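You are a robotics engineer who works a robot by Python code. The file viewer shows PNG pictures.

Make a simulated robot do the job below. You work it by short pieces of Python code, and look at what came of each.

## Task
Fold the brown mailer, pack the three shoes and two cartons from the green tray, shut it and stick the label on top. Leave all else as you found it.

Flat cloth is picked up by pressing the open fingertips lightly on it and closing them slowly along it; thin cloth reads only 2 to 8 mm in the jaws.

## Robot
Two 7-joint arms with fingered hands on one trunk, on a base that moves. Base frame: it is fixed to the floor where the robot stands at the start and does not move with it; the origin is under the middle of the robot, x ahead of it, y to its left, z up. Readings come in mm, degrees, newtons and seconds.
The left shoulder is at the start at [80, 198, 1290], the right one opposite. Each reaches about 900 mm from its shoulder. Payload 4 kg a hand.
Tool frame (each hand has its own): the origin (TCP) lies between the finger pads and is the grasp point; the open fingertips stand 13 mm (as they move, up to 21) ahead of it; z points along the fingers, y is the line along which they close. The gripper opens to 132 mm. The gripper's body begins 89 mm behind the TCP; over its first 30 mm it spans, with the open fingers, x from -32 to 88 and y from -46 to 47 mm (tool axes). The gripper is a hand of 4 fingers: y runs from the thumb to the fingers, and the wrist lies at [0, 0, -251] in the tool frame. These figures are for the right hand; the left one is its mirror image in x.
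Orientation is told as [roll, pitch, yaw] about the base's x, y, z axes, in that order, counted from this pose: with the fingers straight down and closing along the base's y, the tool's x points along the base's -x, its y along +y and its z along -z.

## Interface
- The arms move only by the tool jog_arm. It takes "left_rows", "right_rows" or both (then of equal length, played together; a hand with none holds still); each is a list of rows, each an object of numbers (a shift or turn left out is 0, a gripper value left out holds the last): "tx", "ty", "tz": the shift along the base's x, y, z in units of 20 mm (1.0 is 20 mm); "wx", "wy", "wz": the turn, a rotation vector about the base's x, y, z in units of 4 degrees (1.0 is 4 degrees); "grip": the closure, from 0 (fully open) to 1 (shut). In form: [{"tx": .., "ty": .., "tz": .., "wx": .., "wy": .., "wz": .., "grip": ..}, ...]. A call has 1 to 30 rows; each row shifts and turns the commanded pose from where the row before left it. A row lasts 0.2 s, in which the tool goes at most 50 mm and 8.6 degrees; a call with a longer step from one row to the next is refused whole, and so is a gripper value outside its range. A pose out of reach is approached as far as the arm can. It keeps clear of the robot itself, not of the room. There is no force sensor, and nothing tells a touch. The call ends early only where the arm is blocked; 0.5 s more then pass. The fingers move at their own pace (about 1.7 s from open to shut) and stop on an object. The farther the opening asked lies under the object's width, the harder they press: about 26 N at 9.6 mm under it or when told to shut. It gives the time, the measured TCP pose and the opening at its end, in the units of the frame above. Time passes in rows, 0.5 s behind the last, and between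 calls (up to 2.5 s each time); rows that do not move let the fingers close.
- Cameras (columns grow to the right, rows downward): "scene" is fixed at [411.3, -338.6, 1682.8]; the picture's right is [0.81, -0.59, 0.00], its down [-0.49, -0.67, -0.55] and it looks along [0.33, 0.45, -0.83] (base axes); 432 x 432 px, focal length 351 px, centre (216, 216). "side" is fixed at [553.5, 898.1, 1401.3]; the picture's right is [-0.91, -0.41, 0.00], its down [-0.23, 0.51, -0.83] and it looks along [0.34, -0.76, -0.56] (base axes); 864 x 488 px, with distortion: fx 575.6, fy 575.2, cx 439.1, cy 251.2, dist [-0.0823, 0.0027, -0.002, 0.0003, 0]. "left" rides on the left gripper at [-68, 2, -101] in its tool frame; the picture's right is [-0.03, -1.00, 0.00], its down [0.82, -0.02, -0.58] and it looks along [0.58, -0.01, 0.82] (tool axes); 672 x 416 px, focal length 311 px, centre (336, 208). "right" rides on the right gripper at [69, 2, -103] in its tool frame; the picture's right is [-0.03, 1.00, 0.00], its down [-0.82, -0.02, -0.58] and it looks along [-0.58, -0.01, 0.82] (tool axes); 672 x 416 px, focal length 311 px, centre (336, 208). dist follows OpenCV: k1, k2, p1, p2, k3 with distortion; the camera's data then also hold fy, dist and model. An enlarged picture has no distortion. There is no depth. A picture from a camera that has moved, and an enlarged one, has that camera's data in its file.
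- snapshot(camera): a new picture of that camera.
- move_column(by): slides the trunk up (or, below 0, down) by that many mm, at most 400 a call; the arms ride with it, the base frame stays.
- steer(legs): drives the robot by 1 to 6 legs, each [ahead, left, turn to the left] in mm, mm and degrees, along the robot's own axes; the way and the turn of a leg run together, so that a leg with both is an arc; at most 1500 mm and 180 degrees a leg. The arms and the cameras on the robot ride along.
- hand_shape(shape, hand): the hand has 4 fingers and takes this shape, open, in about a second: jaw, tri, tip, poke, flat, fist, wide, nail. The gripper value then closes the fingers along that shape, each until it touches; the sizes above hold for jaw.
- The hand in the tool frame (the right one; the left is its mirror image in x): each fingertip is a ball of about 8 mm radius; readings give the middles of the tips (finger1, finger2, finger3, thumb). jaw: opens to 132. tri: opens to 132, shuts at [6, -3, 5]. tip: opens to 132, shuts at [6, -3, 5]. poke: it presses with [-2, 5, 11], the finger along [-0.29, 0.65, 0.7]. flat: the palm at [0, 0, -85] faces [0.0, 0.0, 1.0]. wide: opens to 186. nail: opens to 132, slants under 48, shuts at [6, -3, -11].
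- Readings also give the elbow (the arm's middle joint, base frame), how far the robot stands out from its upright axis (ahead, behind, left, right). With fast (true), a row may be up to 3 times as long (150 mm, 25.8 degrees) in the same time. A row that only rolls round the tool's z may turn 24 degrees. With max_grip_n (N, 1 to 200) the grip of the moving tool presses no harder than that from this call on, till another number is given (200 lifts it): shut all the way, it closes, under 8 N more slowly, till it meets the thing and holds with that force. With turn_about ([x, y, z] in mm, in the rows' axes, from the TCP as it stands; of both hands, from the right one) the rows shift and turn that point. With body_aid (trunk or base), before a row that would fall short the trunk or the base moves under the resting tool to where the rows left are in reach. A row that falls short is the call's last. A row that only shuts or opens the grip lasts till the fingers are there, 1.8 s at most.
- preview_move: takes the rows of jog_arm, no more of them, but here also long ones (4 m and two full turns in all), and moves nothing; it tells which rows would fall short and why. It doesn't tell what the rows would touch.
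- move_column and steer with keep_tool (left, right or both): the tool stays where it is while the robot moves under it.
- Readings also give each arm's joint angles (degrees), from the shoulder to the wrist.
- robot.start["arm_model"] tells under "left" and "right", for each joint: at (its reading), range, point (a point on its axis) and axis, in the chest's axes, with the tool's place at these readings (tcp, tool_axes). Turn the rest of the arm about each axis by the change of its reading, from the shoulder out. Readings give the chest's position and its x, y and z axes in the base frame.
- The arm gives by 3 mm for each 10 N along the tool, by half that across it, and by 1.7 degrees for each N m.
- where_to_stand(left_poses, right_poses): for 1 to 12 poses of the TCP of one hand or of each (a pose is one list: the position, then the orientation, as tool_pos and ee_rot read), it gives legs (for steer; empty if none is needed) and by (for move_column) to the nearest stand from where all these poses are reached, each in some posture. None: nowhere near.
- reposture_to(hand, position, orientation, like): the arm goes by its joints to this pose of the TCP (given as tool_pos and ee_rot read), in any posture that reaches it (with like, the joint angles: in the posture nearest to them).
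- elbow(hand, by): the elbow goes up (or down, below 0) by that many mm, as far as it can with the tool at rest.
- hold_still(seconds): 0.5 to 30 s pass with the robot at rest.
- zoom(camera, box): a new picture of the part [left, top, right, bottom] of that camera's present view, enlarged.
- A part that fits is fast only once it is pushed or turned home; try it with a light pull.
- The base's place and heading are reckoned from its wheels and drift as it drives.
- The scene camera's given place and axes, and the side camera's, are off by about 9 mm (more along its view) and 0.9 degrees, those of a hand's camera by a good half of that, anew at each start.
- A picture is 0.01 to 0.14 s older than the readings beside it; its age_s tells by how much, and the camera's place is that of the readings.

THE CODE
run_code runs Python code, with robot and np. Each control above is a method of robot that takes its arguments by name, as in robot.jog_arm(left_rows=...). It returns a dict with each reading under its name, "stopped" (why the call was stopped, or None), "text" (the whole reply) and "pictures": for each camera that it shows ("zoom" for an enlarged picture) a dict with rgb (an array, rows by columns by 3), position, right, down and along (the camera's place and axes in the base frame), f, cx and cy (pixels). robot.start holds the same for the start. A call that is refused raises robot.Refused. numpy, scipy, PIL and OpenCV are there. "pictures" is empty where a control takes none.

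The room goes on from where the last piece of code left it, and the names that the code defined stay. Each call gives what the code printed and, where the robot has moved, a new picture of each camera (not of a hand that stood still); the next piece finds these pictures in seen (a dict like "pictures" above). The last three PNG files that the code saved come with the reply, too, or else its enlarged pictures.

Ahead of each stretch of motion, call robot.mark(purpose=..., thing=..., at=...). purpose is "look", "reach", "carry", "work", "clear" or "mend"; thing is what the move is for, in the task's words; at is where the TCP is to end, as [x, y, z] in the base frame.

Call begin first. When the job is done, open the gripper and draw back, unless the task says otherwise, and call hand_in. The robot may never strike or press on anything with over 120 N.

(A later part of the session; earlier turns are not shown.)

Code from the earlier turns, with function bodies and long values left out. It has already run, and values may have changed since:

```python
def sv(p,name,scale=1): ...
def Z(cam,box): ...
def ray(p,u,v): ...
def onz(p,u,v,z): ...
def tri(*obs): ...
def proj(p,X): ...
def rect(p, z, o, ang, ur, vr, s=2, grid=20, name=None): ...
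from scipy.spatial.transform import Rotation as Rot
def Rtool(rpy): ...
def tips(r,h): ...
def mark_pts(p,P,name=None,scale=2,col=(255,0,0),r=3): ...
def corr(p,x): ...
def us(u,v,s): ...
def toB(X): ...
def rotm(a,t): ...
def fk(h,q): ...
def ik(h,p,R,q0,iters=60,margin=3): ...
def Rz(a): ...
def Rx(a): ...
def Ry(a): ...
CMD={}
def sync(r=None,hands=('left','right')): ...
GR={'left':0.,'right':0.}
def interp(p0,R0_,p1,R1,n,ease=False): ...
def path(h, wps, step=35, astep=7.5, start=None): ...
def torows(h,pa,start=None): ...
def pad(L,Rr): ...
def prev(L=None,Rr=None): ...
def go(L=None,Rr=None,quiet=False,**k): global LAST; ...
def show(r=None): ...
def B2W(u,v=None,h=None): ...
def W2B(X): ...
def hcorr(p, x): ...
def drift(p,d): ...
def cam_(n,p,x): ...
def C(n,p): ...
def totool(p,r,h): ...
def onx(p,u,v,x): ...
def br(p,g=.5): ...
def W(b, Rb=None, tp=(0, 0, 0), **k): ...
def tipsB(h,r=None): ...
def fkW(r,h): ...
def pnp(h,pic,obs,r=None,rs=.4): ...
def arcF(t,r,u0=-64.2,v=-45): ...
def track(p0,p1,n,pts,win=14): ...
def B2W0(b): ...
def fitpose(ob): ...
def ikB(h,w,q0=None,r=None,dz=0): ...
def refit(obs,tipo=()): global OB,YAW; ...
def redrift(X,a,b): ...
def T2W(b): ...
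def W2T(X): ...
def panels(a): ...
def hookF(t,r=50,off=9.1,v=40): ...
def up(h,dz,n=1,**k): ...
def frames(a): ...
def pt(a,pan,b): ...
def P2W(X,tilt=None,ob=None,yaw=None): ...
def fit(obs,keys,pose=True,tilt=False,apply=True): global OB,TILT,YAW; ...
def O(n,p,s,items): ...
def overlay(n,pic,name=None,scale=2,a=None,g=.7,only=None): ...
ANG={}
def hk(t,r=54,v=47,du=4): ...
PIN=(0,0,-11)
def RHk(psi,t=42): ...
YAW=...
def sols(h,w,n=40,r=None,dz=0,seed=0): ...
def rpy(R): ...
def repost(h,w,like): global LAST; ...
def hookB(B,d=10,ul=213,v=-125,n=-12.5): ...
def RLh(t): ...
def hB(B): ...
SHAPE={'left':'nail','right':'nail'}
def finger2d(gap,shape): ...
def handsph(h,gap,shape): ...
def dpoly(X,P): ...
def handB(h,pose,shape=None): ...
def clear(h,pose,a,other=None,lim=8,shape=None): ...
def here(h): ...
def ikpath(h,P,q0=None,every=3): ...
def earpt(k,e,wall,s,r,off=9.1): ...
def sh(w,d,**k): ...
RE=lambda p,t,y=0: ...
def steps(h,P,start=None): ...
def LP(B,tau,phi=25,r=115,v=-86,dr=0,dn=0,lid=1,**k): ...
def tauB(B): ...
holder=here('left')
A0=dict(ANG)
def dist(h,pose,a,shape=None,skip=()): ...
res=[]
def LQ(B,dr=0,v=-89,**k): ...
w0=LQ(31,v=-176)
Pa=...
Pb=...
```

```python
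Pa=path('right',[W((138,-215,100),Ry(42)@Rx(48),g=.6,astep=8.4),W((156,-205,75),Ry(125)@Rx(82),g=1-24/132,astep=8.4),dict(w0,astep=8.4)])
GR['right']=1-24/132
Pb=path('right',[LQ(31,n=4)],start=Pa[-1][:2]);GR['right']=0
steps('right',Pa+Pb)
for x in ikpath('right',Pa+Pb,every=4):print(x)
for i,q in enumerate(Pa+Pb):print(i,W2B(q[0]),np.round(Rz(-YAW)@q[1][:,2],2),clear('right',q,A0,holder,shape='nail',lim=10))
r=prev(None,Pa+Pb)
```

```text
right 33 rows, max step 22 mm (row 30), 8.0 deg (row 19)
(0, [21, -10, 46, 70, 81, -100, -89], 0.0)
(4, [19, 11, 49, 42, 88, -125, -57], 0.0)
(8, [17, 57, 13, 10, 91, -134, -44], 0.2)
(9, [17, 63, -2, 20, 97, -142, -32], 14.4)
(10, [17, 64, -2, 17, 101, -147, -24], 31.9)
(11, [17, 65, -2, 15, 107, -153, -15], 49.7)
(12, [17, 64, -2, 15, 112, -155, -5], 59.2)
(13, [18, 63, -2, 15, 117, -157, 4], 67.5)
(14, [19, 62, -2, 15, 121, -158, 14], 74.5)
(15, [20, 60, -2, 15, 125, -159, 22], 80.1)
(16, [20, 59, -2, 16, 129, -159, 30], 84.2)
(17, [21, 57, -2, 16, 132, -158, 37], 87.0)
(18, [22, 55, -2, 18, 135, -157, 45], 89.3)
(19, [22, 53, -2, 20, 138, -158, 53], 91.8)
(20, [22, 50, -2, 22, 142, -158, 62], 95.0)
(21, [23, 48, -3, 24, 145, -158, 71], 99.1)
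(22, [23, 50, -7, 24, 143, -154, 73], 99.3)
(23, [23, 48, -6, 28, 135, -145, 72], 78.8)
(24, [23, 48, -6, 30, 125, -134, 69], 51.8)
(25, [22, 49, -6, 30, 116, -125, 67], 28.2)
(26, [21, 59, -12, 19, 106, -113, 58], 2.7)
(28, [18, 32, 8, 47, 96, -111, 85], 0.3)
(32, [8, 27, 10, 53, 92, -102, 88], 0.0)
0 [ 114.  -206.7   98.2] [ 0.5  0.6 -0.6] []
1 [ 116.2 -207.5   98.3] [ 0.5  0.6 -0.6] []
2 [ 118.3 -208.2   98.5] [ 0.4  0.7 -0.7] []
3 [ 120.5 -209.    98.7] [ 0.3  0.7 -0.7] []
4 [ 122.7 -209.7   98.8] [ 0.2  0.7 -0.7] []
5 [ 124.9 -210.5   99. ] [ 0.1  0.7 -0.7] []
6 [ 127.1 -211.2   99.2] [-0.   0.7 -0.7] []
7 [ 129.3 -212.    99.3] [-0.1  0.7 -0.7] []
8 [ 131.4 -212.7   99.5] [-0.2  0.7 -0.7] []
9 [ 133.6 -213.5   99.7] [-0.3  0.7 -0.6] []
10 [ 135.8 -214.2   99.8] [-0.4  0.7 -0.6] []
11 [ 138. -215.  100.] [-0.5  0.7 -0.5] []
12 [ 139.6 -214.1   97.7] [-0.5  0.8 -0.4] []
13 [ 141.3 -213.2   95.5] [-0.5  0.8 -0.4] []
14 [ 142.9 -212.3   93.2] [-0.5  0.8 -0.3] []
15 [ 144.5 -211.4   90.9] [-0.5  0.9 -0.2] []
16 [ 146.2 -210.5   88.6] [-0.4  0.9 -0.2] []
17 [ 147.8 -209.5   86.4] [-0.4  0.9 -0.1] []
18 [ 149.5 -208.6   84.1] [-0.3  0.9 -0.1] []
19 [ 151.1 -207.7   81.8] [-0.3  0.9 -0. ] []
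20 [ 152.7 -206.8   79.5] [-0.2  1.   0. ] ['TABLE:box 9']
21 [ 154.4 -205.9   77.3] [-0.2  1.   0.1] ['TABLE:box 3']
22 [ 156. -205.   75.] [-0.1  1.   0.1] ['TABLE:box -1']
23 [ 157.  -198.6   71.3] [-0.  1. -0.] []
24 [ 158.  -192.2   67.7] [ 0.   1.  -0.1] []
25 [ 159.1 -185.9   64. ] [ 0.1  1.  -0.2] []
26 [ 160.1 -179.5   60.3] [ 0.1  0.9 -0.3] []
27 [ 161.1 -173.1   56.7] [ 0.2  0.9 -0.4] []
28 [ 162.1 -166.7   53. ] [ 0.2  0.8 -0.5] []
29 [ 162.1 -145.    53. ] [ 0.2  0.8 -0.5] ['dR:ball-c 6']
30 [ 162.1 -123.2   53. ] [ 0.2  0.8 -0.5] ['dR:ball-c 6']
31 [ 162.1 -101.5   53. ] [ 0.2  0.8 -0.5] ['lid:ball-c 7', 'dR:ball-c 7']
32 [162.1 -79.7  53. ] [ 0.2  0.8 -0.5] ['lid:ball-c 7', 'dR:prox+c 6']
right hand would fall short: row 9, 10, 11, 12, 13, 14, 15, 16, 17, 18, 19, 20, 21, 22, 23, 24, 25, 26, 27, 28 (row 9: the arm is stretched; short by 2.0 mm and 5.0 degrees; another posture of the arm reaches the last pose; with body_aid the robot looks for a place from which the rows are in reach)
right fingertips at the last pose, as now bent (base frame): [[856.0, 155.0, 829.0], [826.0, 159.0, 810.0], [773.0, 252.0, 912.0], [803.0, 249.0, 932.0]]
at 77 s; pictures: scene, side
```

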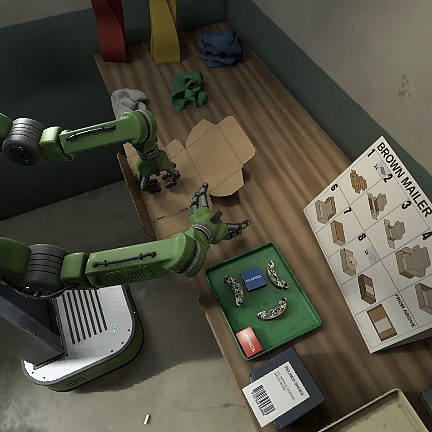

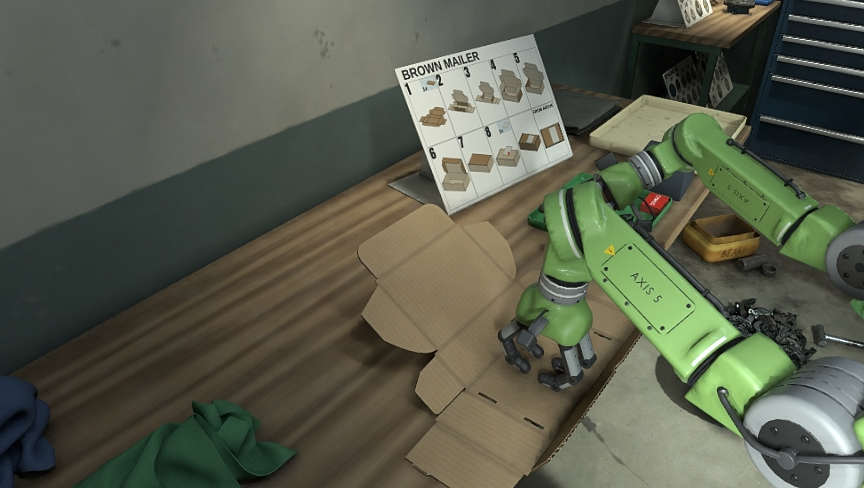

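```python
def twist(h,w,sign=0,via=None,astep=8.3,step=35,start=None,g=None):
    p0,Ra=start or CMD[h];p1,Rb=w['p'],w['R'];za,zb=Ra[:,2],Rb[:,2];ax=np.cross(za,zb);an=np.arctan2(np.linalg.norm(ax),za@zb);ax=ax/max(np.linalg.norm(ax),1e-9)
    M=(Rot.from_rotvec(ax*an).as_matrix()@Ra).T@Rb;tw=np.degrees(np.arctan2(M[1,0],M[0,0]))
    if sign and tw*sign<0: tw+=360*sign
    c=(p0+p1)/2 if via is None else 2*np.array(via)-(p0+p1)/2
    pos=lambda s:(1-s)**2*p0+2*s*(1-s)*c+s*s*p1
    vmax=2*max(np.linalg.norm(c-p0),np.linalg.norm(p1-c))
    n=int(np.ceil(max(np.hypot(tw,np.degrees(an))/astep,vmax/step,1)));g0=GR[h] if g is None else g;g1=w.get('g',g0)
    return [(pos(s),Rot.from_rotvec(ax*an*s).as_matrix()@Ra@Rz(tw*s),g0+(g1-g0)*s) for s in np.linspace(0,1,n+1)[1:]]
for sg in(1,-1):
    Pa=twist('right',dict(w0,g=1-24/132),sg,via=B2W((150,-205,88)));print(sg,len(Pa),ikpath('right',Pa,every=30)[-1])
Pa=twist('right',dict(w0,g=1-24/132),-1,via=B2W((150,-205,88)))
if ikpath('right',Pa,every=30)[-1][2]>1: Pa=twist('right',dict(w0,g=1-24/132),1,via=B2W((150,-205,88)))
GR['right']=1-24/132
Pb=path('right',[LQ(31,n=4)],start=Pa[-1][:2]);GR['right']=0
steps('right',Pa+Pb)
for x in ikpath('right',Pa+Pb,every=4):print(x)
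for i,q in enumerate(Pa+Pb):print(i,W2B(q[0]),clear('right',q,A0,holder,shape='nail',lim=12))
r=prev(None,Pa+Pb)
```

```text
1 24 (23, [18, 27, 42, 5, 92, -102, 69], 0.0)
-1 21 (20, [13, 38, -22, 119, 126, -161, -169], 217.8)
right 28 rows, max step 22 mm (row 25), 8.0 deg (row 14)
(0, [22, -12, 45, 72, 82, -94, -92], 0.0)
(4, [22, -7, 48, 60, 85, -98, -61], 0.3)
(8, [22, -1, 50, 48, 88, -100, -32], 0.3)
(12, [21, 5, 51, 36, 90, -102, -4], 0.3)
(16, [20, 12, 51, 24, 91, -102, 23], 0.0)
(20, [19, 20, 48, 11, 92, -102, 49], 0.0)
(24, [15, 25, 44, 6, 92, -100, 70], 0.0)
(27, [8, 19, 49, 8, 90, -93, 71], 0.0)
0 [ 116.  -207.3   98.1] []
1 [ 120.  -208.4   98.1] []
2 [ 123.8 -209.2   97.8] []
3 [ 127.4 -209.8   97.4] []
4 [ 130.9 -210.1   96.9] []
5 [ 134.2 -210.1   96.1] []
6 [ 137.2 -209.9   95.2] []
7 [ 140.2 -209.5   94.1] []
8 [ 142.9 -208.7   92.8] []
9 [ 145.4 -207.8   91.4] []
10 [ 147.8 -206.5   89.8] []
11 [ 150. -205.   88.] []
12 [ 152.  -203.2   86. ] []
13 [ 153.8 -201.2   83.9] []
14 [ 155.5 -198.9   81.6] []
15 [ 156.9 -196.4   79.1] []
16 [ 158.2 -193.6   76.5] []
17 [ 159.3 -190.5   73.6] []
18 [ 160.2 -187.2   70.6] []
19 [ 161.  -183.6   67.4] []
20 [ 161.5 -179.8   64.1] []
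21 [ 161.9 -175.7   60.6] []
22 [ 162.1 -171.3   56.9] []
23 [ 162.1 -166.7   53. ] ['dR:ball-c 11']
24 [ 162.1 -145.    53. ] ['dR:ball-c 6']
25 [ 162.1 -123.2   53. ] ['dR:ball-c 6']
26 [ 162.1 -101.5   53. ] ['lid:ball-c 7', 'dR:ball-c 7']
27 [162.1 -79.7  53. ] ['lid:ball-c 7', 'dR:prox+c 6']
every row is in reach
right fingertips at the last pose, as now bent (base frame): [[856.0, 155.0, 829.0], [826.0, 158.0, 810.0], [773.0, 251.0, 912.0], [803.0, 248.0, 931.0]]
at 77 s; pictures: scene, side
```

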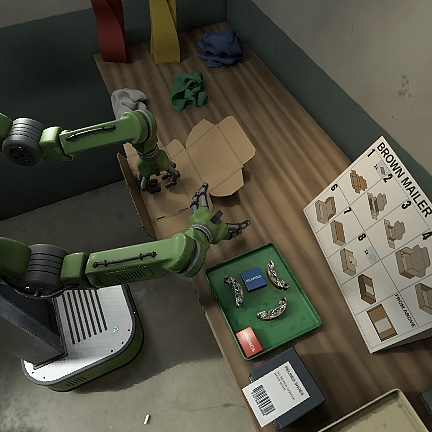

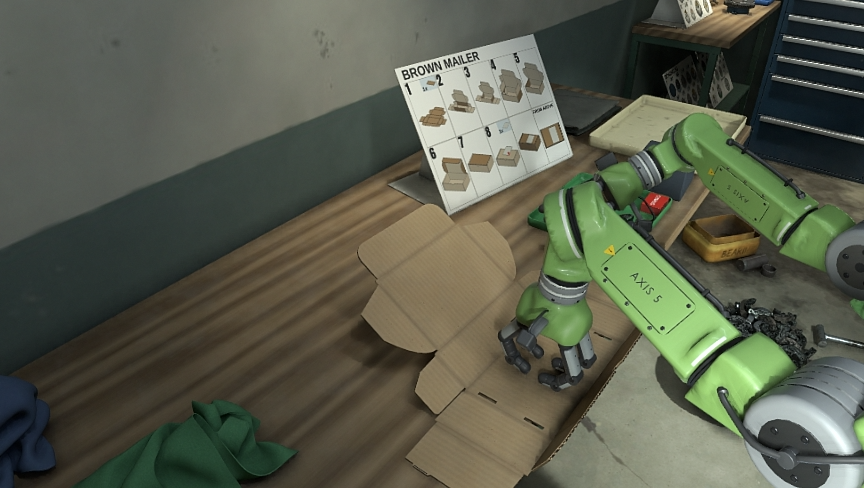

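```python
robot.mark(purpose='mend',thing='lid of the brown mailer, to bend the sunken back wall further',at=LQ(31)['p'].tolist())
r=robot.hand_shape(shape='nail',hand='right');LAST=r;GR['right']=0;SHAPE['right']='nail'
Pa=twist('right',dict(w0,g=1-30/132),1,via=B2W((150,-205,88)))
Pa=[(p,R,min(1-30/132,g*1.5)) for p,R,g in Pa]
GR['right']=1-30/132
Pb=path('right',[LQ(31,n=4)],start=Pa[-1][:2]);GR['right']=0
print(clear('right',Pb[-1],A0,shape='nail',lim=12))
assert steps('right',Pa+Pb)
go(None,Pa+Pb,max_grip_n=200)
ps=Z('side',[335,170,690,488]); overlay('side',ps,'a.png',1.5)
pc=Z('scene',[115,100,285,270]); overlay('scene',pc,'b.png',2.5)
print(tipsB('right'))
```

```text
['lid:ball-c 10', 'dR:prox+c 7']
right 28 rows, max step 22 mm (row 25), 8.0 deg (row 14)
left B [ 2.5 14.   2. ] err [ 1.4 -2.8  9.6] aerr 0.5 gap 13.4 q [-23, -11, 54, 62, 41, -124, -116]
right B [161.4 -78.8  52.1] err [-0.5  1.1 -0.9] aerr 0.2 gap 28.9 q [9, 18, 51, 7, 90, -93, 72]
t 83.6 chest z 1289.9
[[ 185.6  -97.9   50.9]
 [ 155.8 -102.    32.6]
 [ 132.4  -77.6   64. ]
 [ 163.1  -73.7   82.5]]
at 84 s; pictures: scene, right, side, a.png, b.png
```

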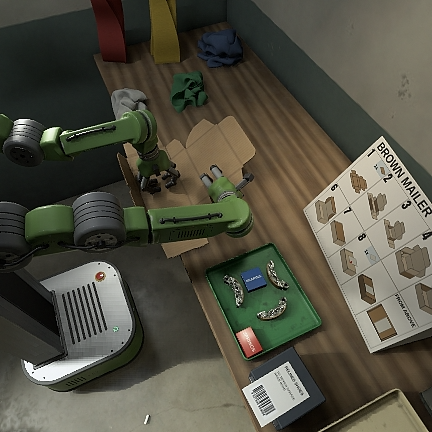

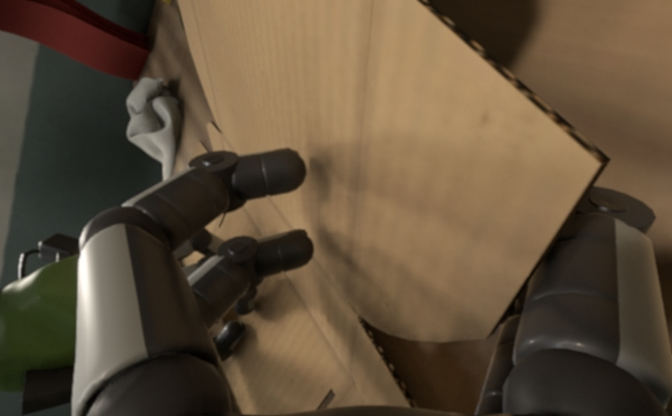

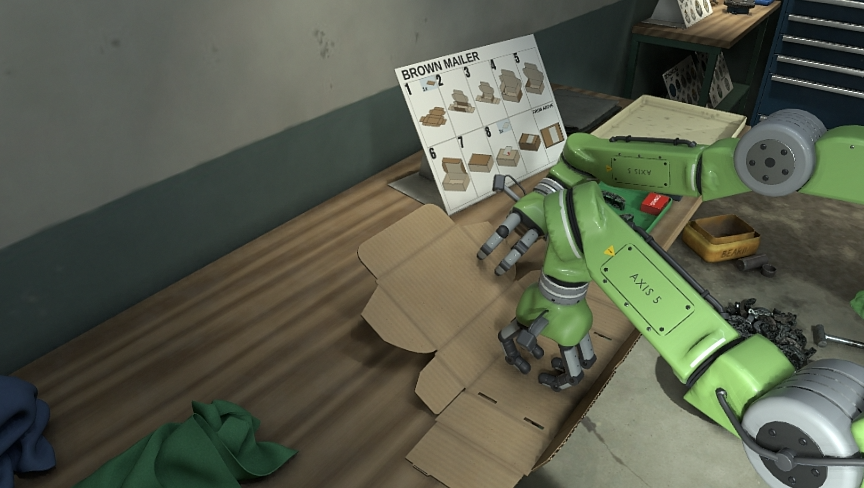

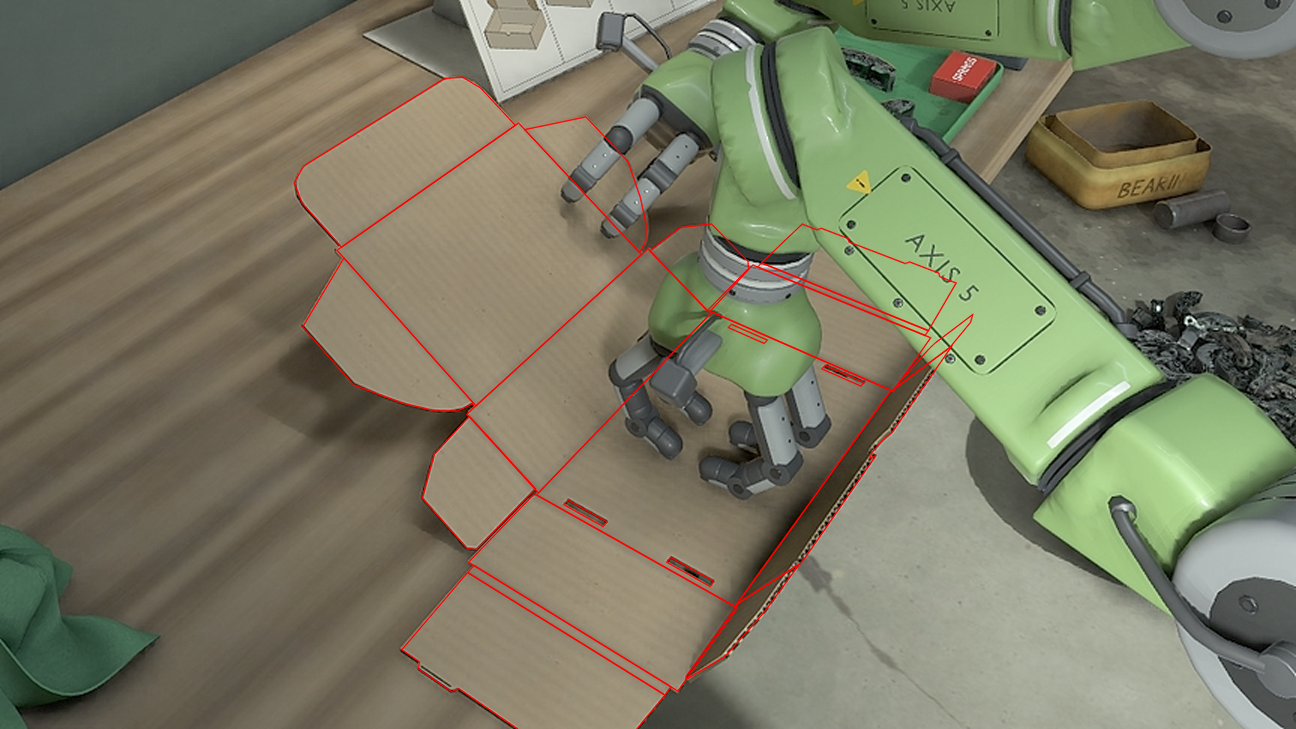

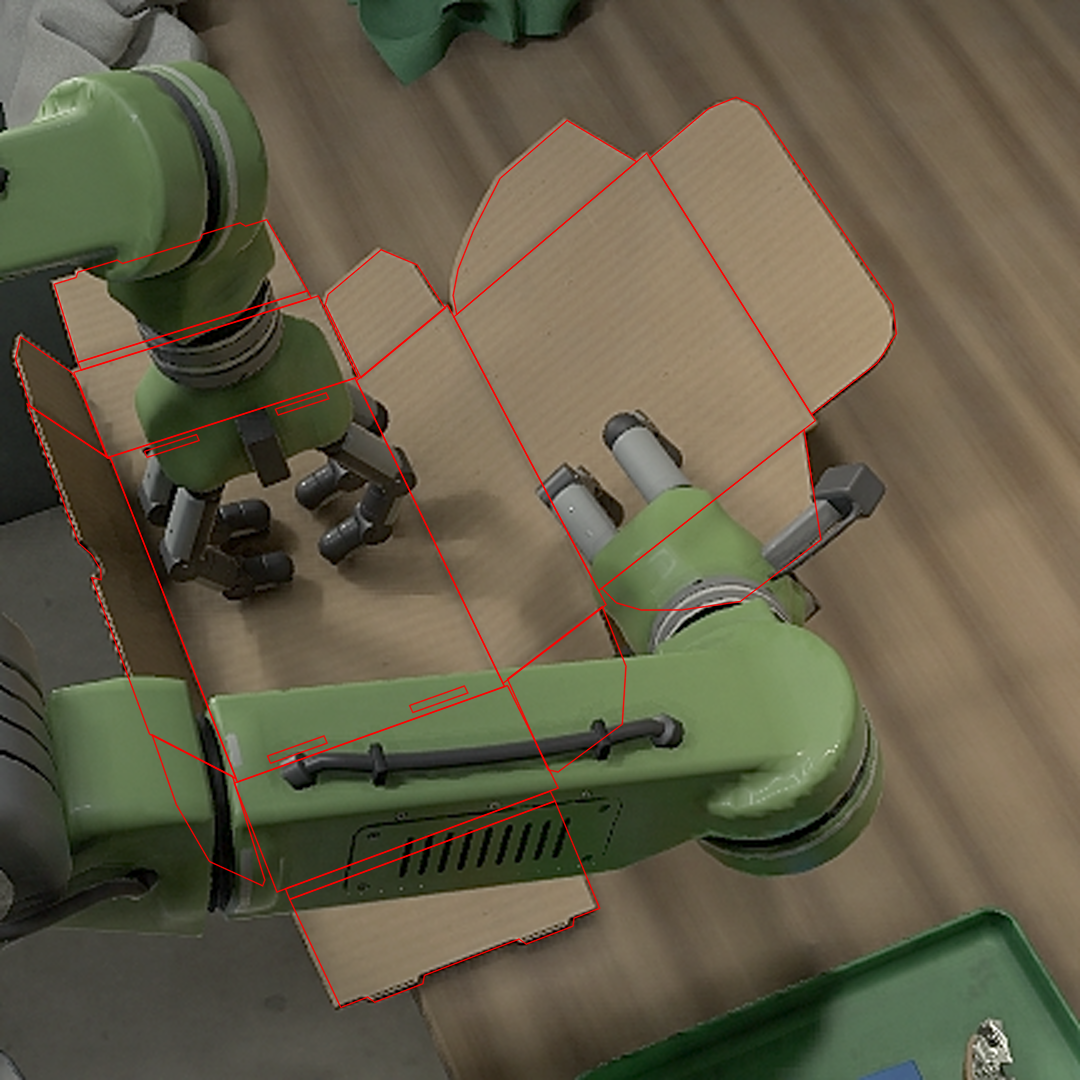

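```python
Pb=path('right',[LQ(33,n=1,g=1-20/132),LQ(37,n=1,g=1-13/132),LQ(43,n=1,g=1-10/132)]+[LQ(B,n=1,g=1-8/132) for B in(49,55,61,67,73,80,86)]+[LQ(90,n=1,g=1),dict(n=2),LQ(91,dr=-4,n=1)])
assert steps('right',Pb)
r=prev(None,Pb);assert 'every row is in reach' in r['text']
robot.mark(purpose='work',thing='back wall of the brown mailer',at=Pb[-1][0].tolist())
go(None,Pb)
ANG.update(B=91,lid=1)
ps=Z('side',[335,170,690,488]); overlay('side',ps,'a.png',1.5)
pc=Z('scene',[115,100,285,270]); overlay('scene',pc,'b.png',2.5)
print(tipsB('right'))
```

```text
right 14 rows, max step 14 mm (row 8), 7.0 deg (row 3)
every row is in reach
right fingertips at the last pose, as now bent (base frame): [[737.0, 210.0, 946.0], [737.0, 206.0, 910.0], [692.0, 217.0, 908.0], [692.0, 221.0, 944.0]]
left B [ 2.1 14.1  2.3] err [ 1.  -2.6  9.9] aerr 0.5 gap 13.1 q [-23, -12, 57, 60, 41, -123, -116]
right B [ 64.2 -78.5 108.4] err [ 0.7 -0.6  2.5] aerr 0.3 gap 0.1 q [14, 7, 47, 24, 126, -125, 29]
t 86.8 chest z 1286.9
[[ 73.2 -88.5 128.1]
 [ 74.3 -91.8  92.5]
 [ 59.5 -91.1  91.2]
 [ 58.8 -89.6 127.6]]
at 87 s; pictures: scene, right, side, a.png, b.png
```

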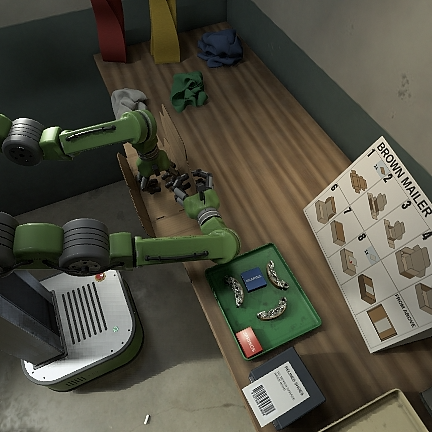

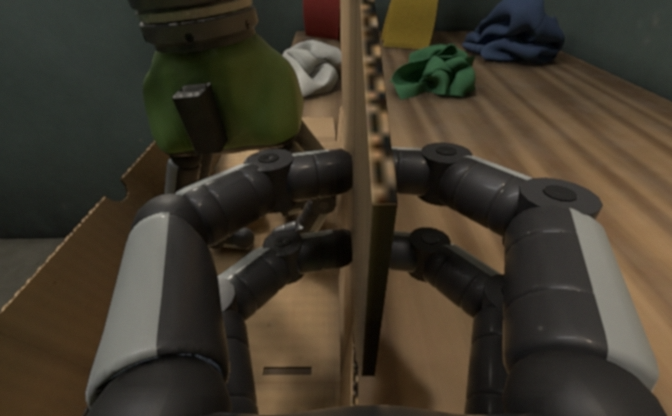

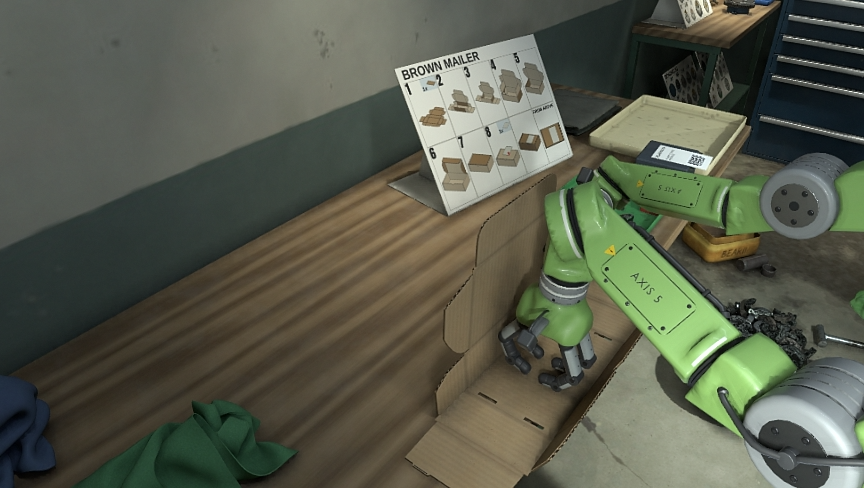

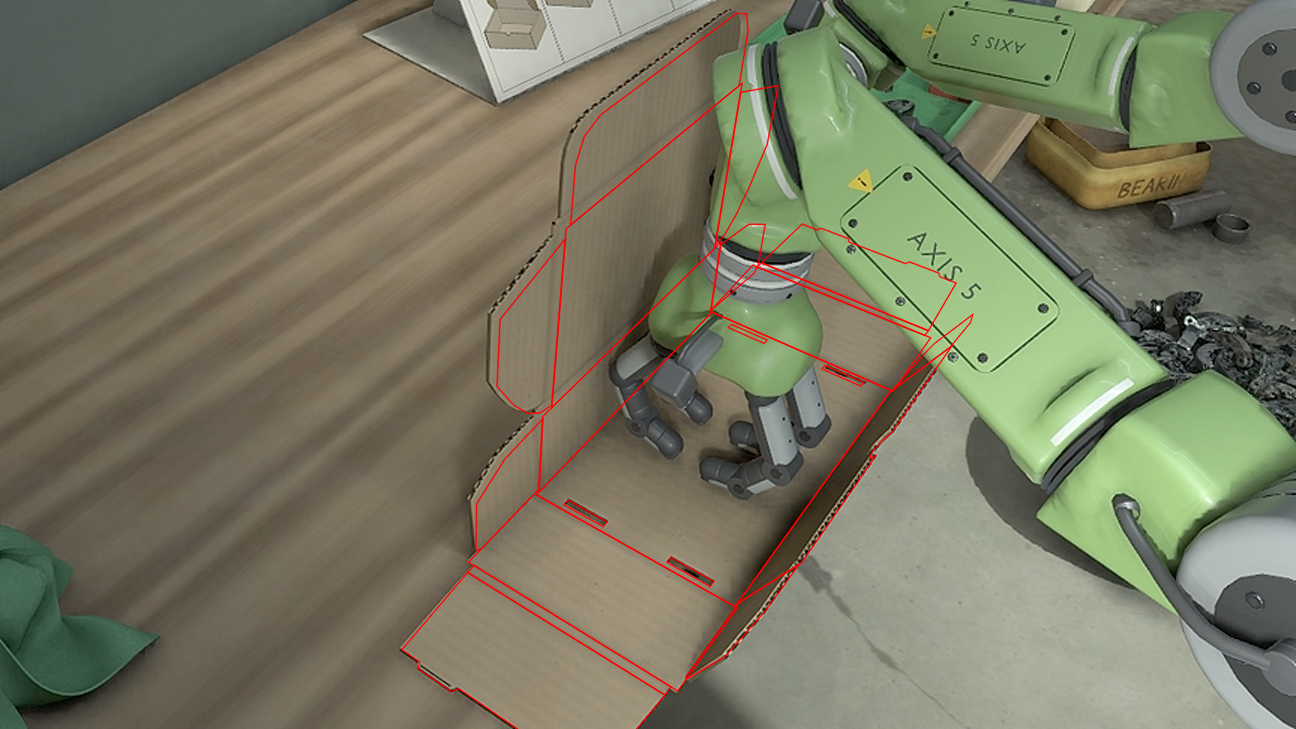

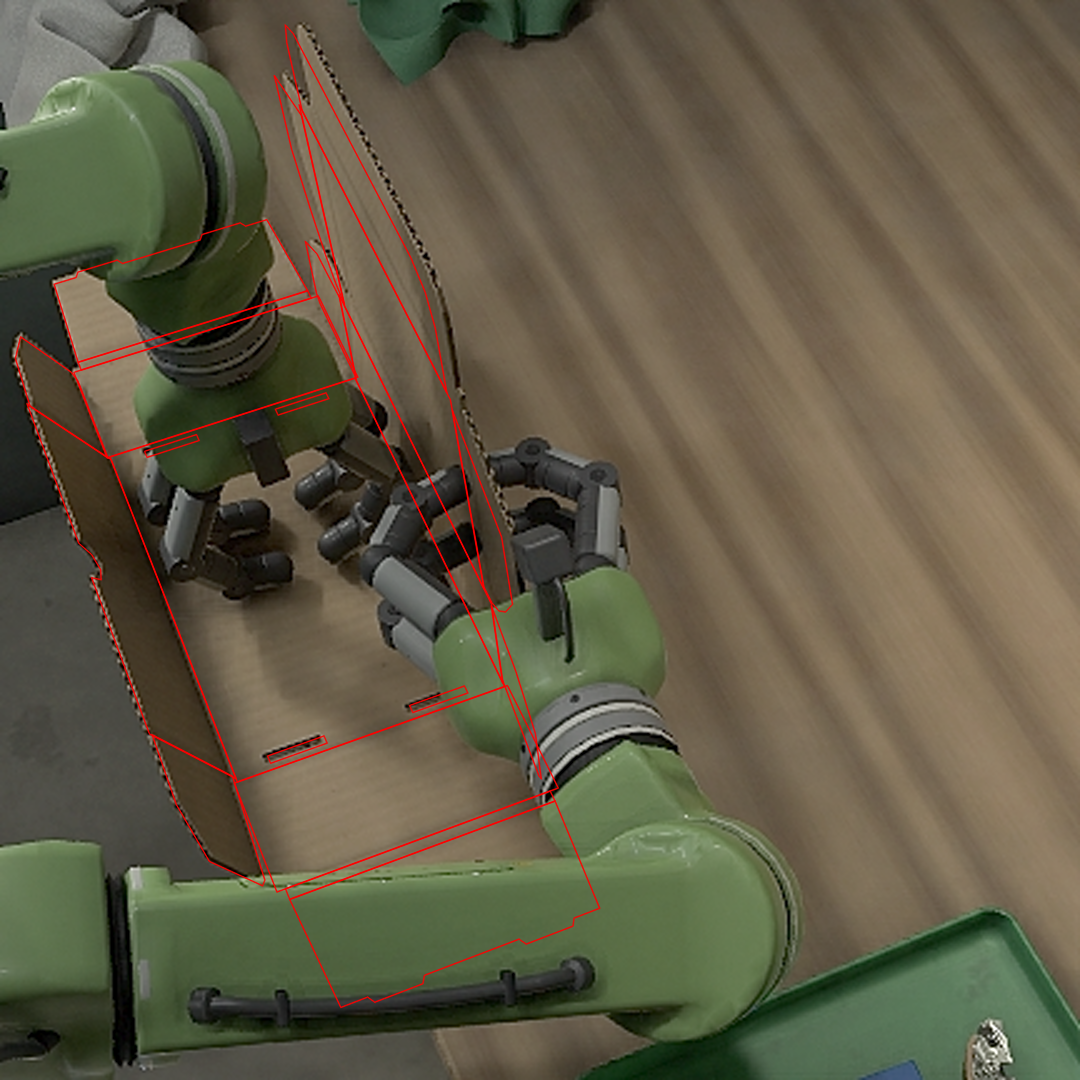

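```python
L=path('left',[dict(n=1),W((-4,14,14),RLh(6),n=2),W((-10,18,72),RLh(8),n=2),W((-60,110,100),RLh(18),n=4),W((-140,225,75),RLh(35),n=4)])
Bs=[96,102,108,114,120,125.5,131,136.5,142,147.5,153,157]
Rr=path('right',[LQ(91,dr=-6,n=1),dict(n=8)]+[LQ(B,dr=float(np.interp(B,[91,120,157],[-6,-6,-2])),n=1) for B in Bs])
L,Rr=pad(L,Rr);assert steps('left',L) and steps('right',Rr)
BB=[90]*9+Bs
for i in range(len(L)):
    c=clear('left',L[i],dict(A0,B=BB[i]),Rr[i],lim=10)
    if c:print(i,c)
r=prev(L,Rr);assert 'every row is in reach' in r['text']
robot.mark(purpose='work',thing='back wall of the brown mailer',at=Rr[-1][0].tolist())
go(L[:14],Rr[:14]);ANG.update(B=120)
ps=Z('side',[335,170,690,488]); overlay('side',ps,'a.png',1.5)
pc=Z('scene',[105,100,275,270]); overlay('scene',pc,'b.png',2.5)
Rrest=Rr[14:]
```

```text
left 21 rows, max step 36 mm (row 10), 4.3 deg (row 11)
right 21 rows, max step 11 mm (row 13), 7.0 deg (row 16)
0 ['base:ball+c -8', 'F:pip+o 10', 'B:pip-c 3', 'TABLE:ball+c -6']
1 ['base:ball+c 2', 'B:pip-c 6', 'lid:pip-c 7', 'TABLE:ball+c 5']
2 ['B:pip-c 8', 'lid:pip-c 8']
left hand would fall short: row 12, 13 (row 12: the arm would meet the robot's body; short by 17.0 mm and 2.0 degrees; the last pose is in reach with the trunk moved by -100.0 mm; with body_aid the robot looks for a place from which the rows are in reach)
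left fingertips at the last pose, as now bent (base frame): [[576.0, 588.0, 896.0], [568.0, 553.0, 897.0], [592.0, 547.0, 913.0], [600.0, 582.0, 913.0]]
right fingertips at the last pose, as now bent (base frame): [[609.0, 245.0, 877.0], [640.0, 234.0, 863.0], [633.0, 228.0, 852.0], [602.0, 238.0, 867.0]]
Traceback (most recent call last):
  File "code81", line 9, in <module>
    r=prev(L,Rr);assert 'every row is in reach' in r['text']
                        ^^^^^^^^^^^^^^^^^^^^^^^^^^^^^^^^^^^^
AssertionError
at 87 s; pictures: scene, side
```

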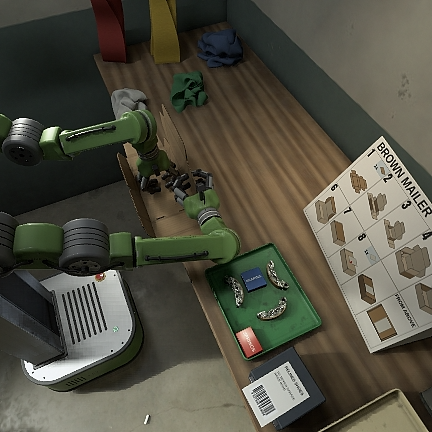

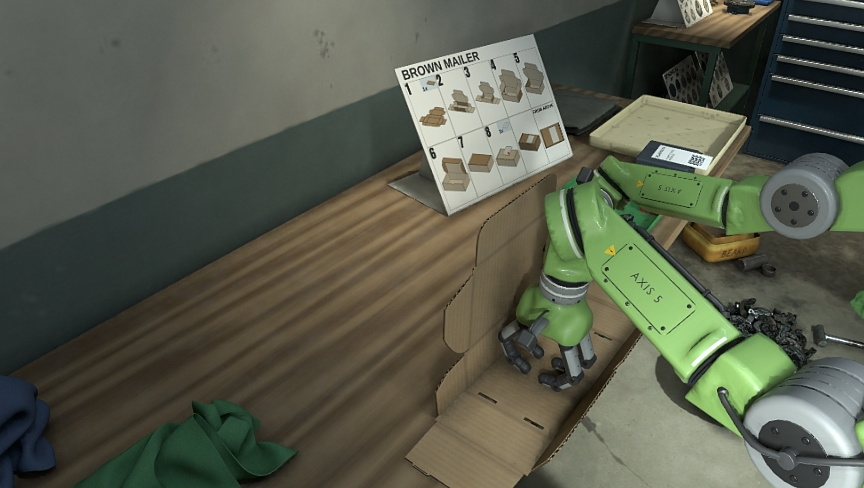

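```python
L=path('left',[dict(n=1),W((-4,14,14),RLh(6),n=2),W((-10,18,72),RLh(8),n=2),W((-50,110,95),RLh(14),n=3),W((-90,232,80),RLh(20),n=4)])
Rr=path('right',[LQ(91,dr=-6,n=1),dict(n=8)]+[LQ(B,dr=float(np.interp(B,[91,120,157],[-6,-6,-2])),n=1) for B in Bs])
L,Rr=pad(L,Rr);assert steps('left',L) and steps('right',Rr)
for i in range(3,len(L)):
    c=clear('left',L[i],dict(A0,B=BB[i]),Rr[i],lim=10)
    if c:print(i,c)
r=prev(L,Rr);assert 'every row is in reach' in r['text']
robot.mark(purpose='work',thing='back wall of the brown mailer',at=Rr[13][0].tolist())
go(L[:14],Rr[:14]);ANG.update(B=120)
ps=Z('side',[335,170,690,488]); overlay('side',ps,'a.png',1.5)
pc=Z('scene',[105,100,275,270]); overlay('scene',pc,'b.png',2.5)
Rrest=Rr[14:]
```

```text
left 21 rows, max step 34 mm (row 7), 2.0 deg (row 7)
right 21 rows, max step 11 mm (row 13), 7.0 deg (row 16)
every row is in reach
left fingertips at the last pose, as now bent (base frame): [[627.0, 583.0, 906.0], [619.0, 548.0, 907.0], [646.0, 541.0, 915.0], [655.0, 576.0, 916.0]]
right fingertips at the last pose, as now bent (base frame): [[609.0, 245.0, 877.0], [640.0, 234.0, 863.0], [633.0, 228.0, 852.0], [602.0, 238.0, 867.0]]
STOPPED stopped in row 12 (left hand): the arm was blocked (arm near the robot's body); the commanded pose is now the measured one
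time: 89.9
left_tool_pos: [647.3, 505.0, 905.8]
left_ee_rot: [-16.8, 0.8, 76.2]
left_finger_gap: 13.4
left_shape: nail
left_fingertips: [[-18.2, 14.8, -11.4], [17.5, 14.6, -11.3], [18.7, -15.1, -10.3], [-17.7, -14.3, -11.0]]
left_joint angles: [1.8, -44.8, 67.3, 97.5, 48.4, -129.3, -136.1]
left_elbow: [295.1, 575.8, 1027.3]
right_tool_pos: [711.3, 226.1, 928.8]
right_ee_rot: [54.2, 79.8, -49.7]
right_finger_gap: 0.1
right_shape: nail
right_fingertips: [[18.3, 9.7, -11.9], [-17.5, 9.5, -11.6], [-18.2, -5.3, -10.9], [18.0, -5.8, -12.9]]
right_joint angles: [13.9, 3.6, 48.7, 27.8, 125.7, -124.7, 24.0]
right_elbow: [382.0, 112.4, 1046.0]
left joints allow a turn about the tool's z of: [60.0, -320.0]
right joints allow a turn about the tool's z of: [160.0, -200.0]
trunk travel left (down, up): [-696.0, 144.0]
robot x, y, heading: [197.4, 396.1, -12.0]
stands out: [604.0, 275.0, 298.0, 364.0]
chest position: [200.6, 396.5, 1285.6]
chest axes: [[0.9776, -0.2104, -0.0027], [0.2104, 0.9776, 0.0003], [0.0026, -0.0009, 1.0]]
stopped in row 12 (left hand): the arm was blocked (arm near the robot's body); the commanded pose is now the measured one
at 90 s; pictures: scene, right, left, side, a.png, b.png
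```

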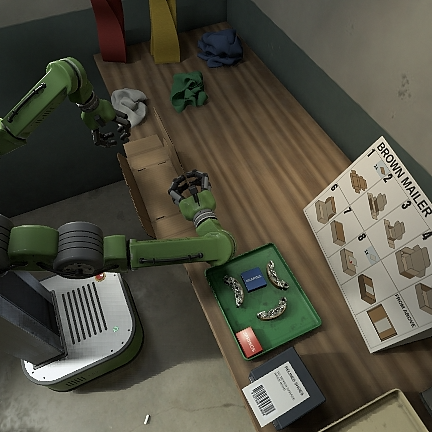

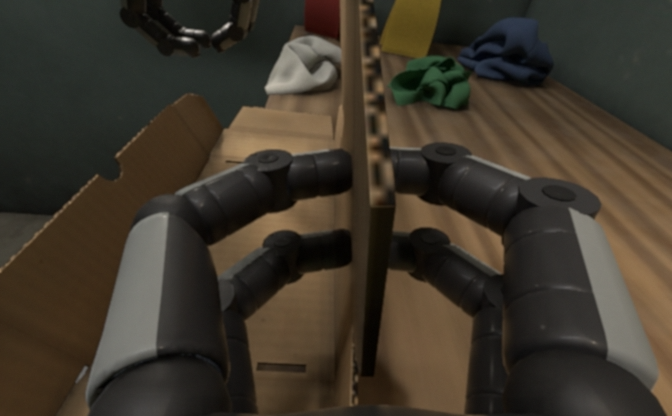

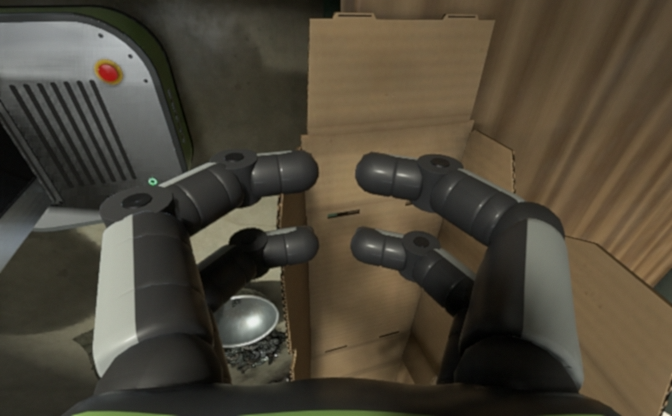

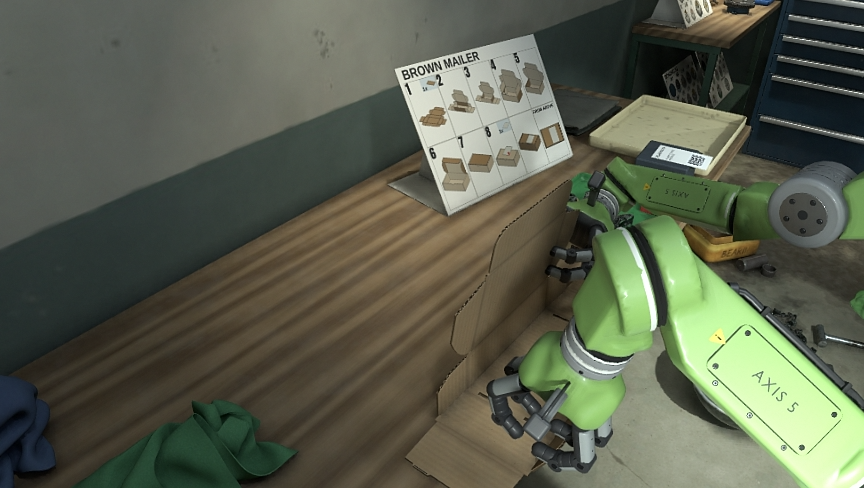

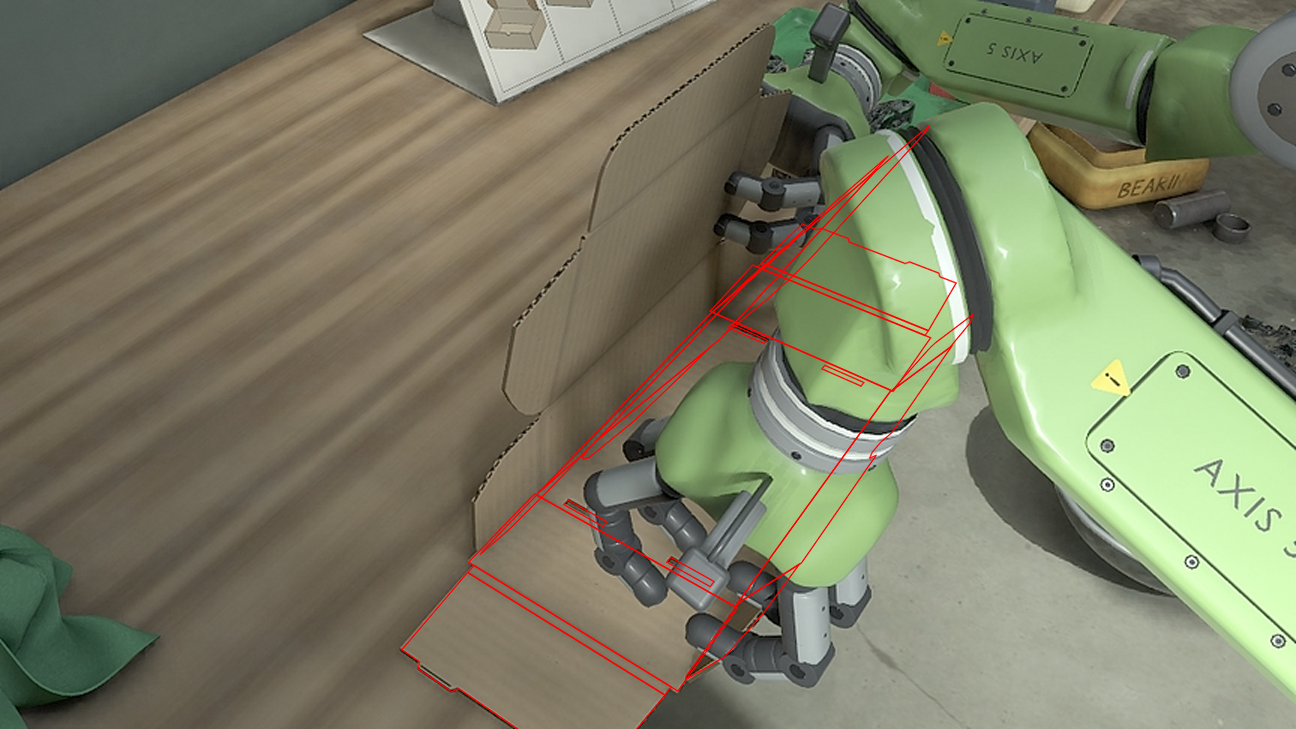

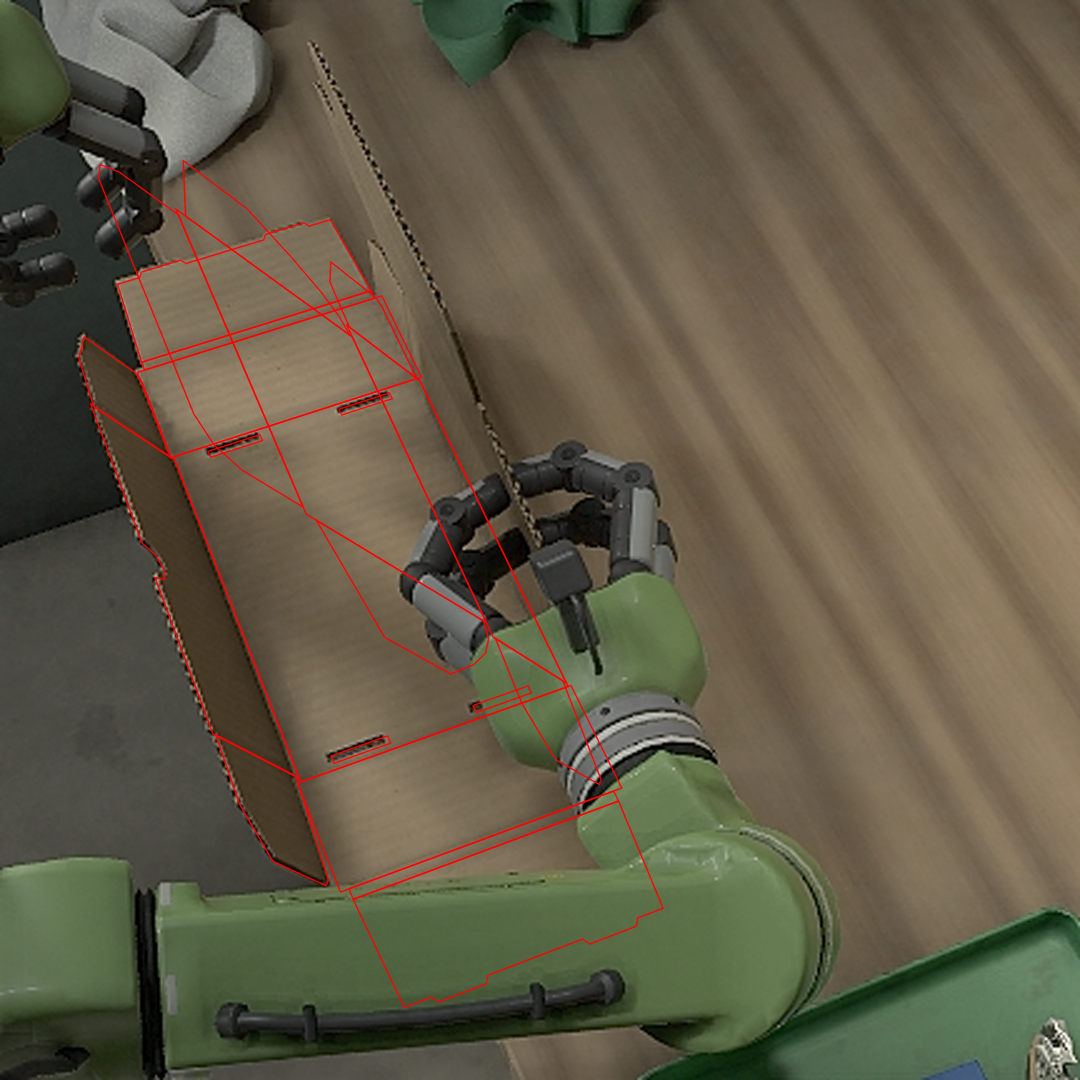

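```python
show();ANG.update(B=95)
L=path('left',[W((-58,212,88),RLh(12),n=3)])
Bs=[97,102,108,114,120,125.5,131,136.5,142,147.5,153,157]
Rr=path('right',[LQ(B,dr=float(np.interp(B,[91,120,157],[-6,-6,-2])),n=1) for B in Bs])
L,Rr=pad(L,Rr);assert steps('left',L) and steps('right',Rr)
for i in range(len(L)):
    c=clear('left',L[i],dict(A0,B=Bs[i]),Rr[i],lim=12)
    if c:print(i,c)
r=prev(L,Rr);assert 'every row is in reach' in r['text']
robot.mark(purpose='work',thing='back wall of the brown mailer',at=Rr[-1][0].tolist())
r=go(L,Rr);ANG.update(B=156,lid=2)
ps=Z('side',[335,170,690,488]); overlay('side',ps,'a.png',1.5)
pc=Z('scene',[85,100,255,270]); overlay('scene',pc,'b.png',2.5)
pl=robot.snapshot(camera='left')['pictures']['left'];overlay('left',pl,'c.png',2);print(tipsB('right'))
```

```text
left B [-70.5 178.5  86. ] err [0. 0. 0.] aerr 0.0 gap 13.4 q [2, -45, 67, 98, 48, -129, -136]
right B [ 57.1 -77.6 109. ] err [0. 0. 0.] aerr 0.0 gap 0.1 q [14, 4, 49, 28, 126, -125, 24]
t 89.9 chest z 1285.6
left 12 rows, max step 12 mm (row 1), 1.6 deg (row 1)
right 12 rows, max step 11 mm (row 4), 7.0 deg (row 7)
every row is in reach
left fingertips at the last pose, as now bent (base frame): [[653.0, 557.0, 916.0], [644.0, 522.0, 916.0], [673.0, 515.0, 922.0], [680.0, 550.0, 923.0]]
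right fingertips at the last pose, as now bent (base frame): [[606.0, 245.0, 877.0], [637.0, 233.0, 863.0], [631.0, 227.0, 852.0], [599.0, 237.0, 867.0]]
left B [-60.1 211.8  88.2] err [-2.1  0.3  0.2] aerr 0.1 gap 13.4 q [7, -39, 72, 87, 54, -137, -136]
right B [-31.8 -79.8  46.6] err [ 3.4 -0.6 10.2] aerr 2.7 gap 1.8 q [10, -14, 52, 58, 107, -136, -20]
t 93.1 chest z 1286.7
[[-43.5 -84.5  66.4]
 [ -9.2 -86.4  56.9]
 [-15.9 -92.2  42.5]
 [-50.9 -90.5  53.4]]
at 96 s; pictures: scene, right, left, side, a.png, b.png, c.png
```

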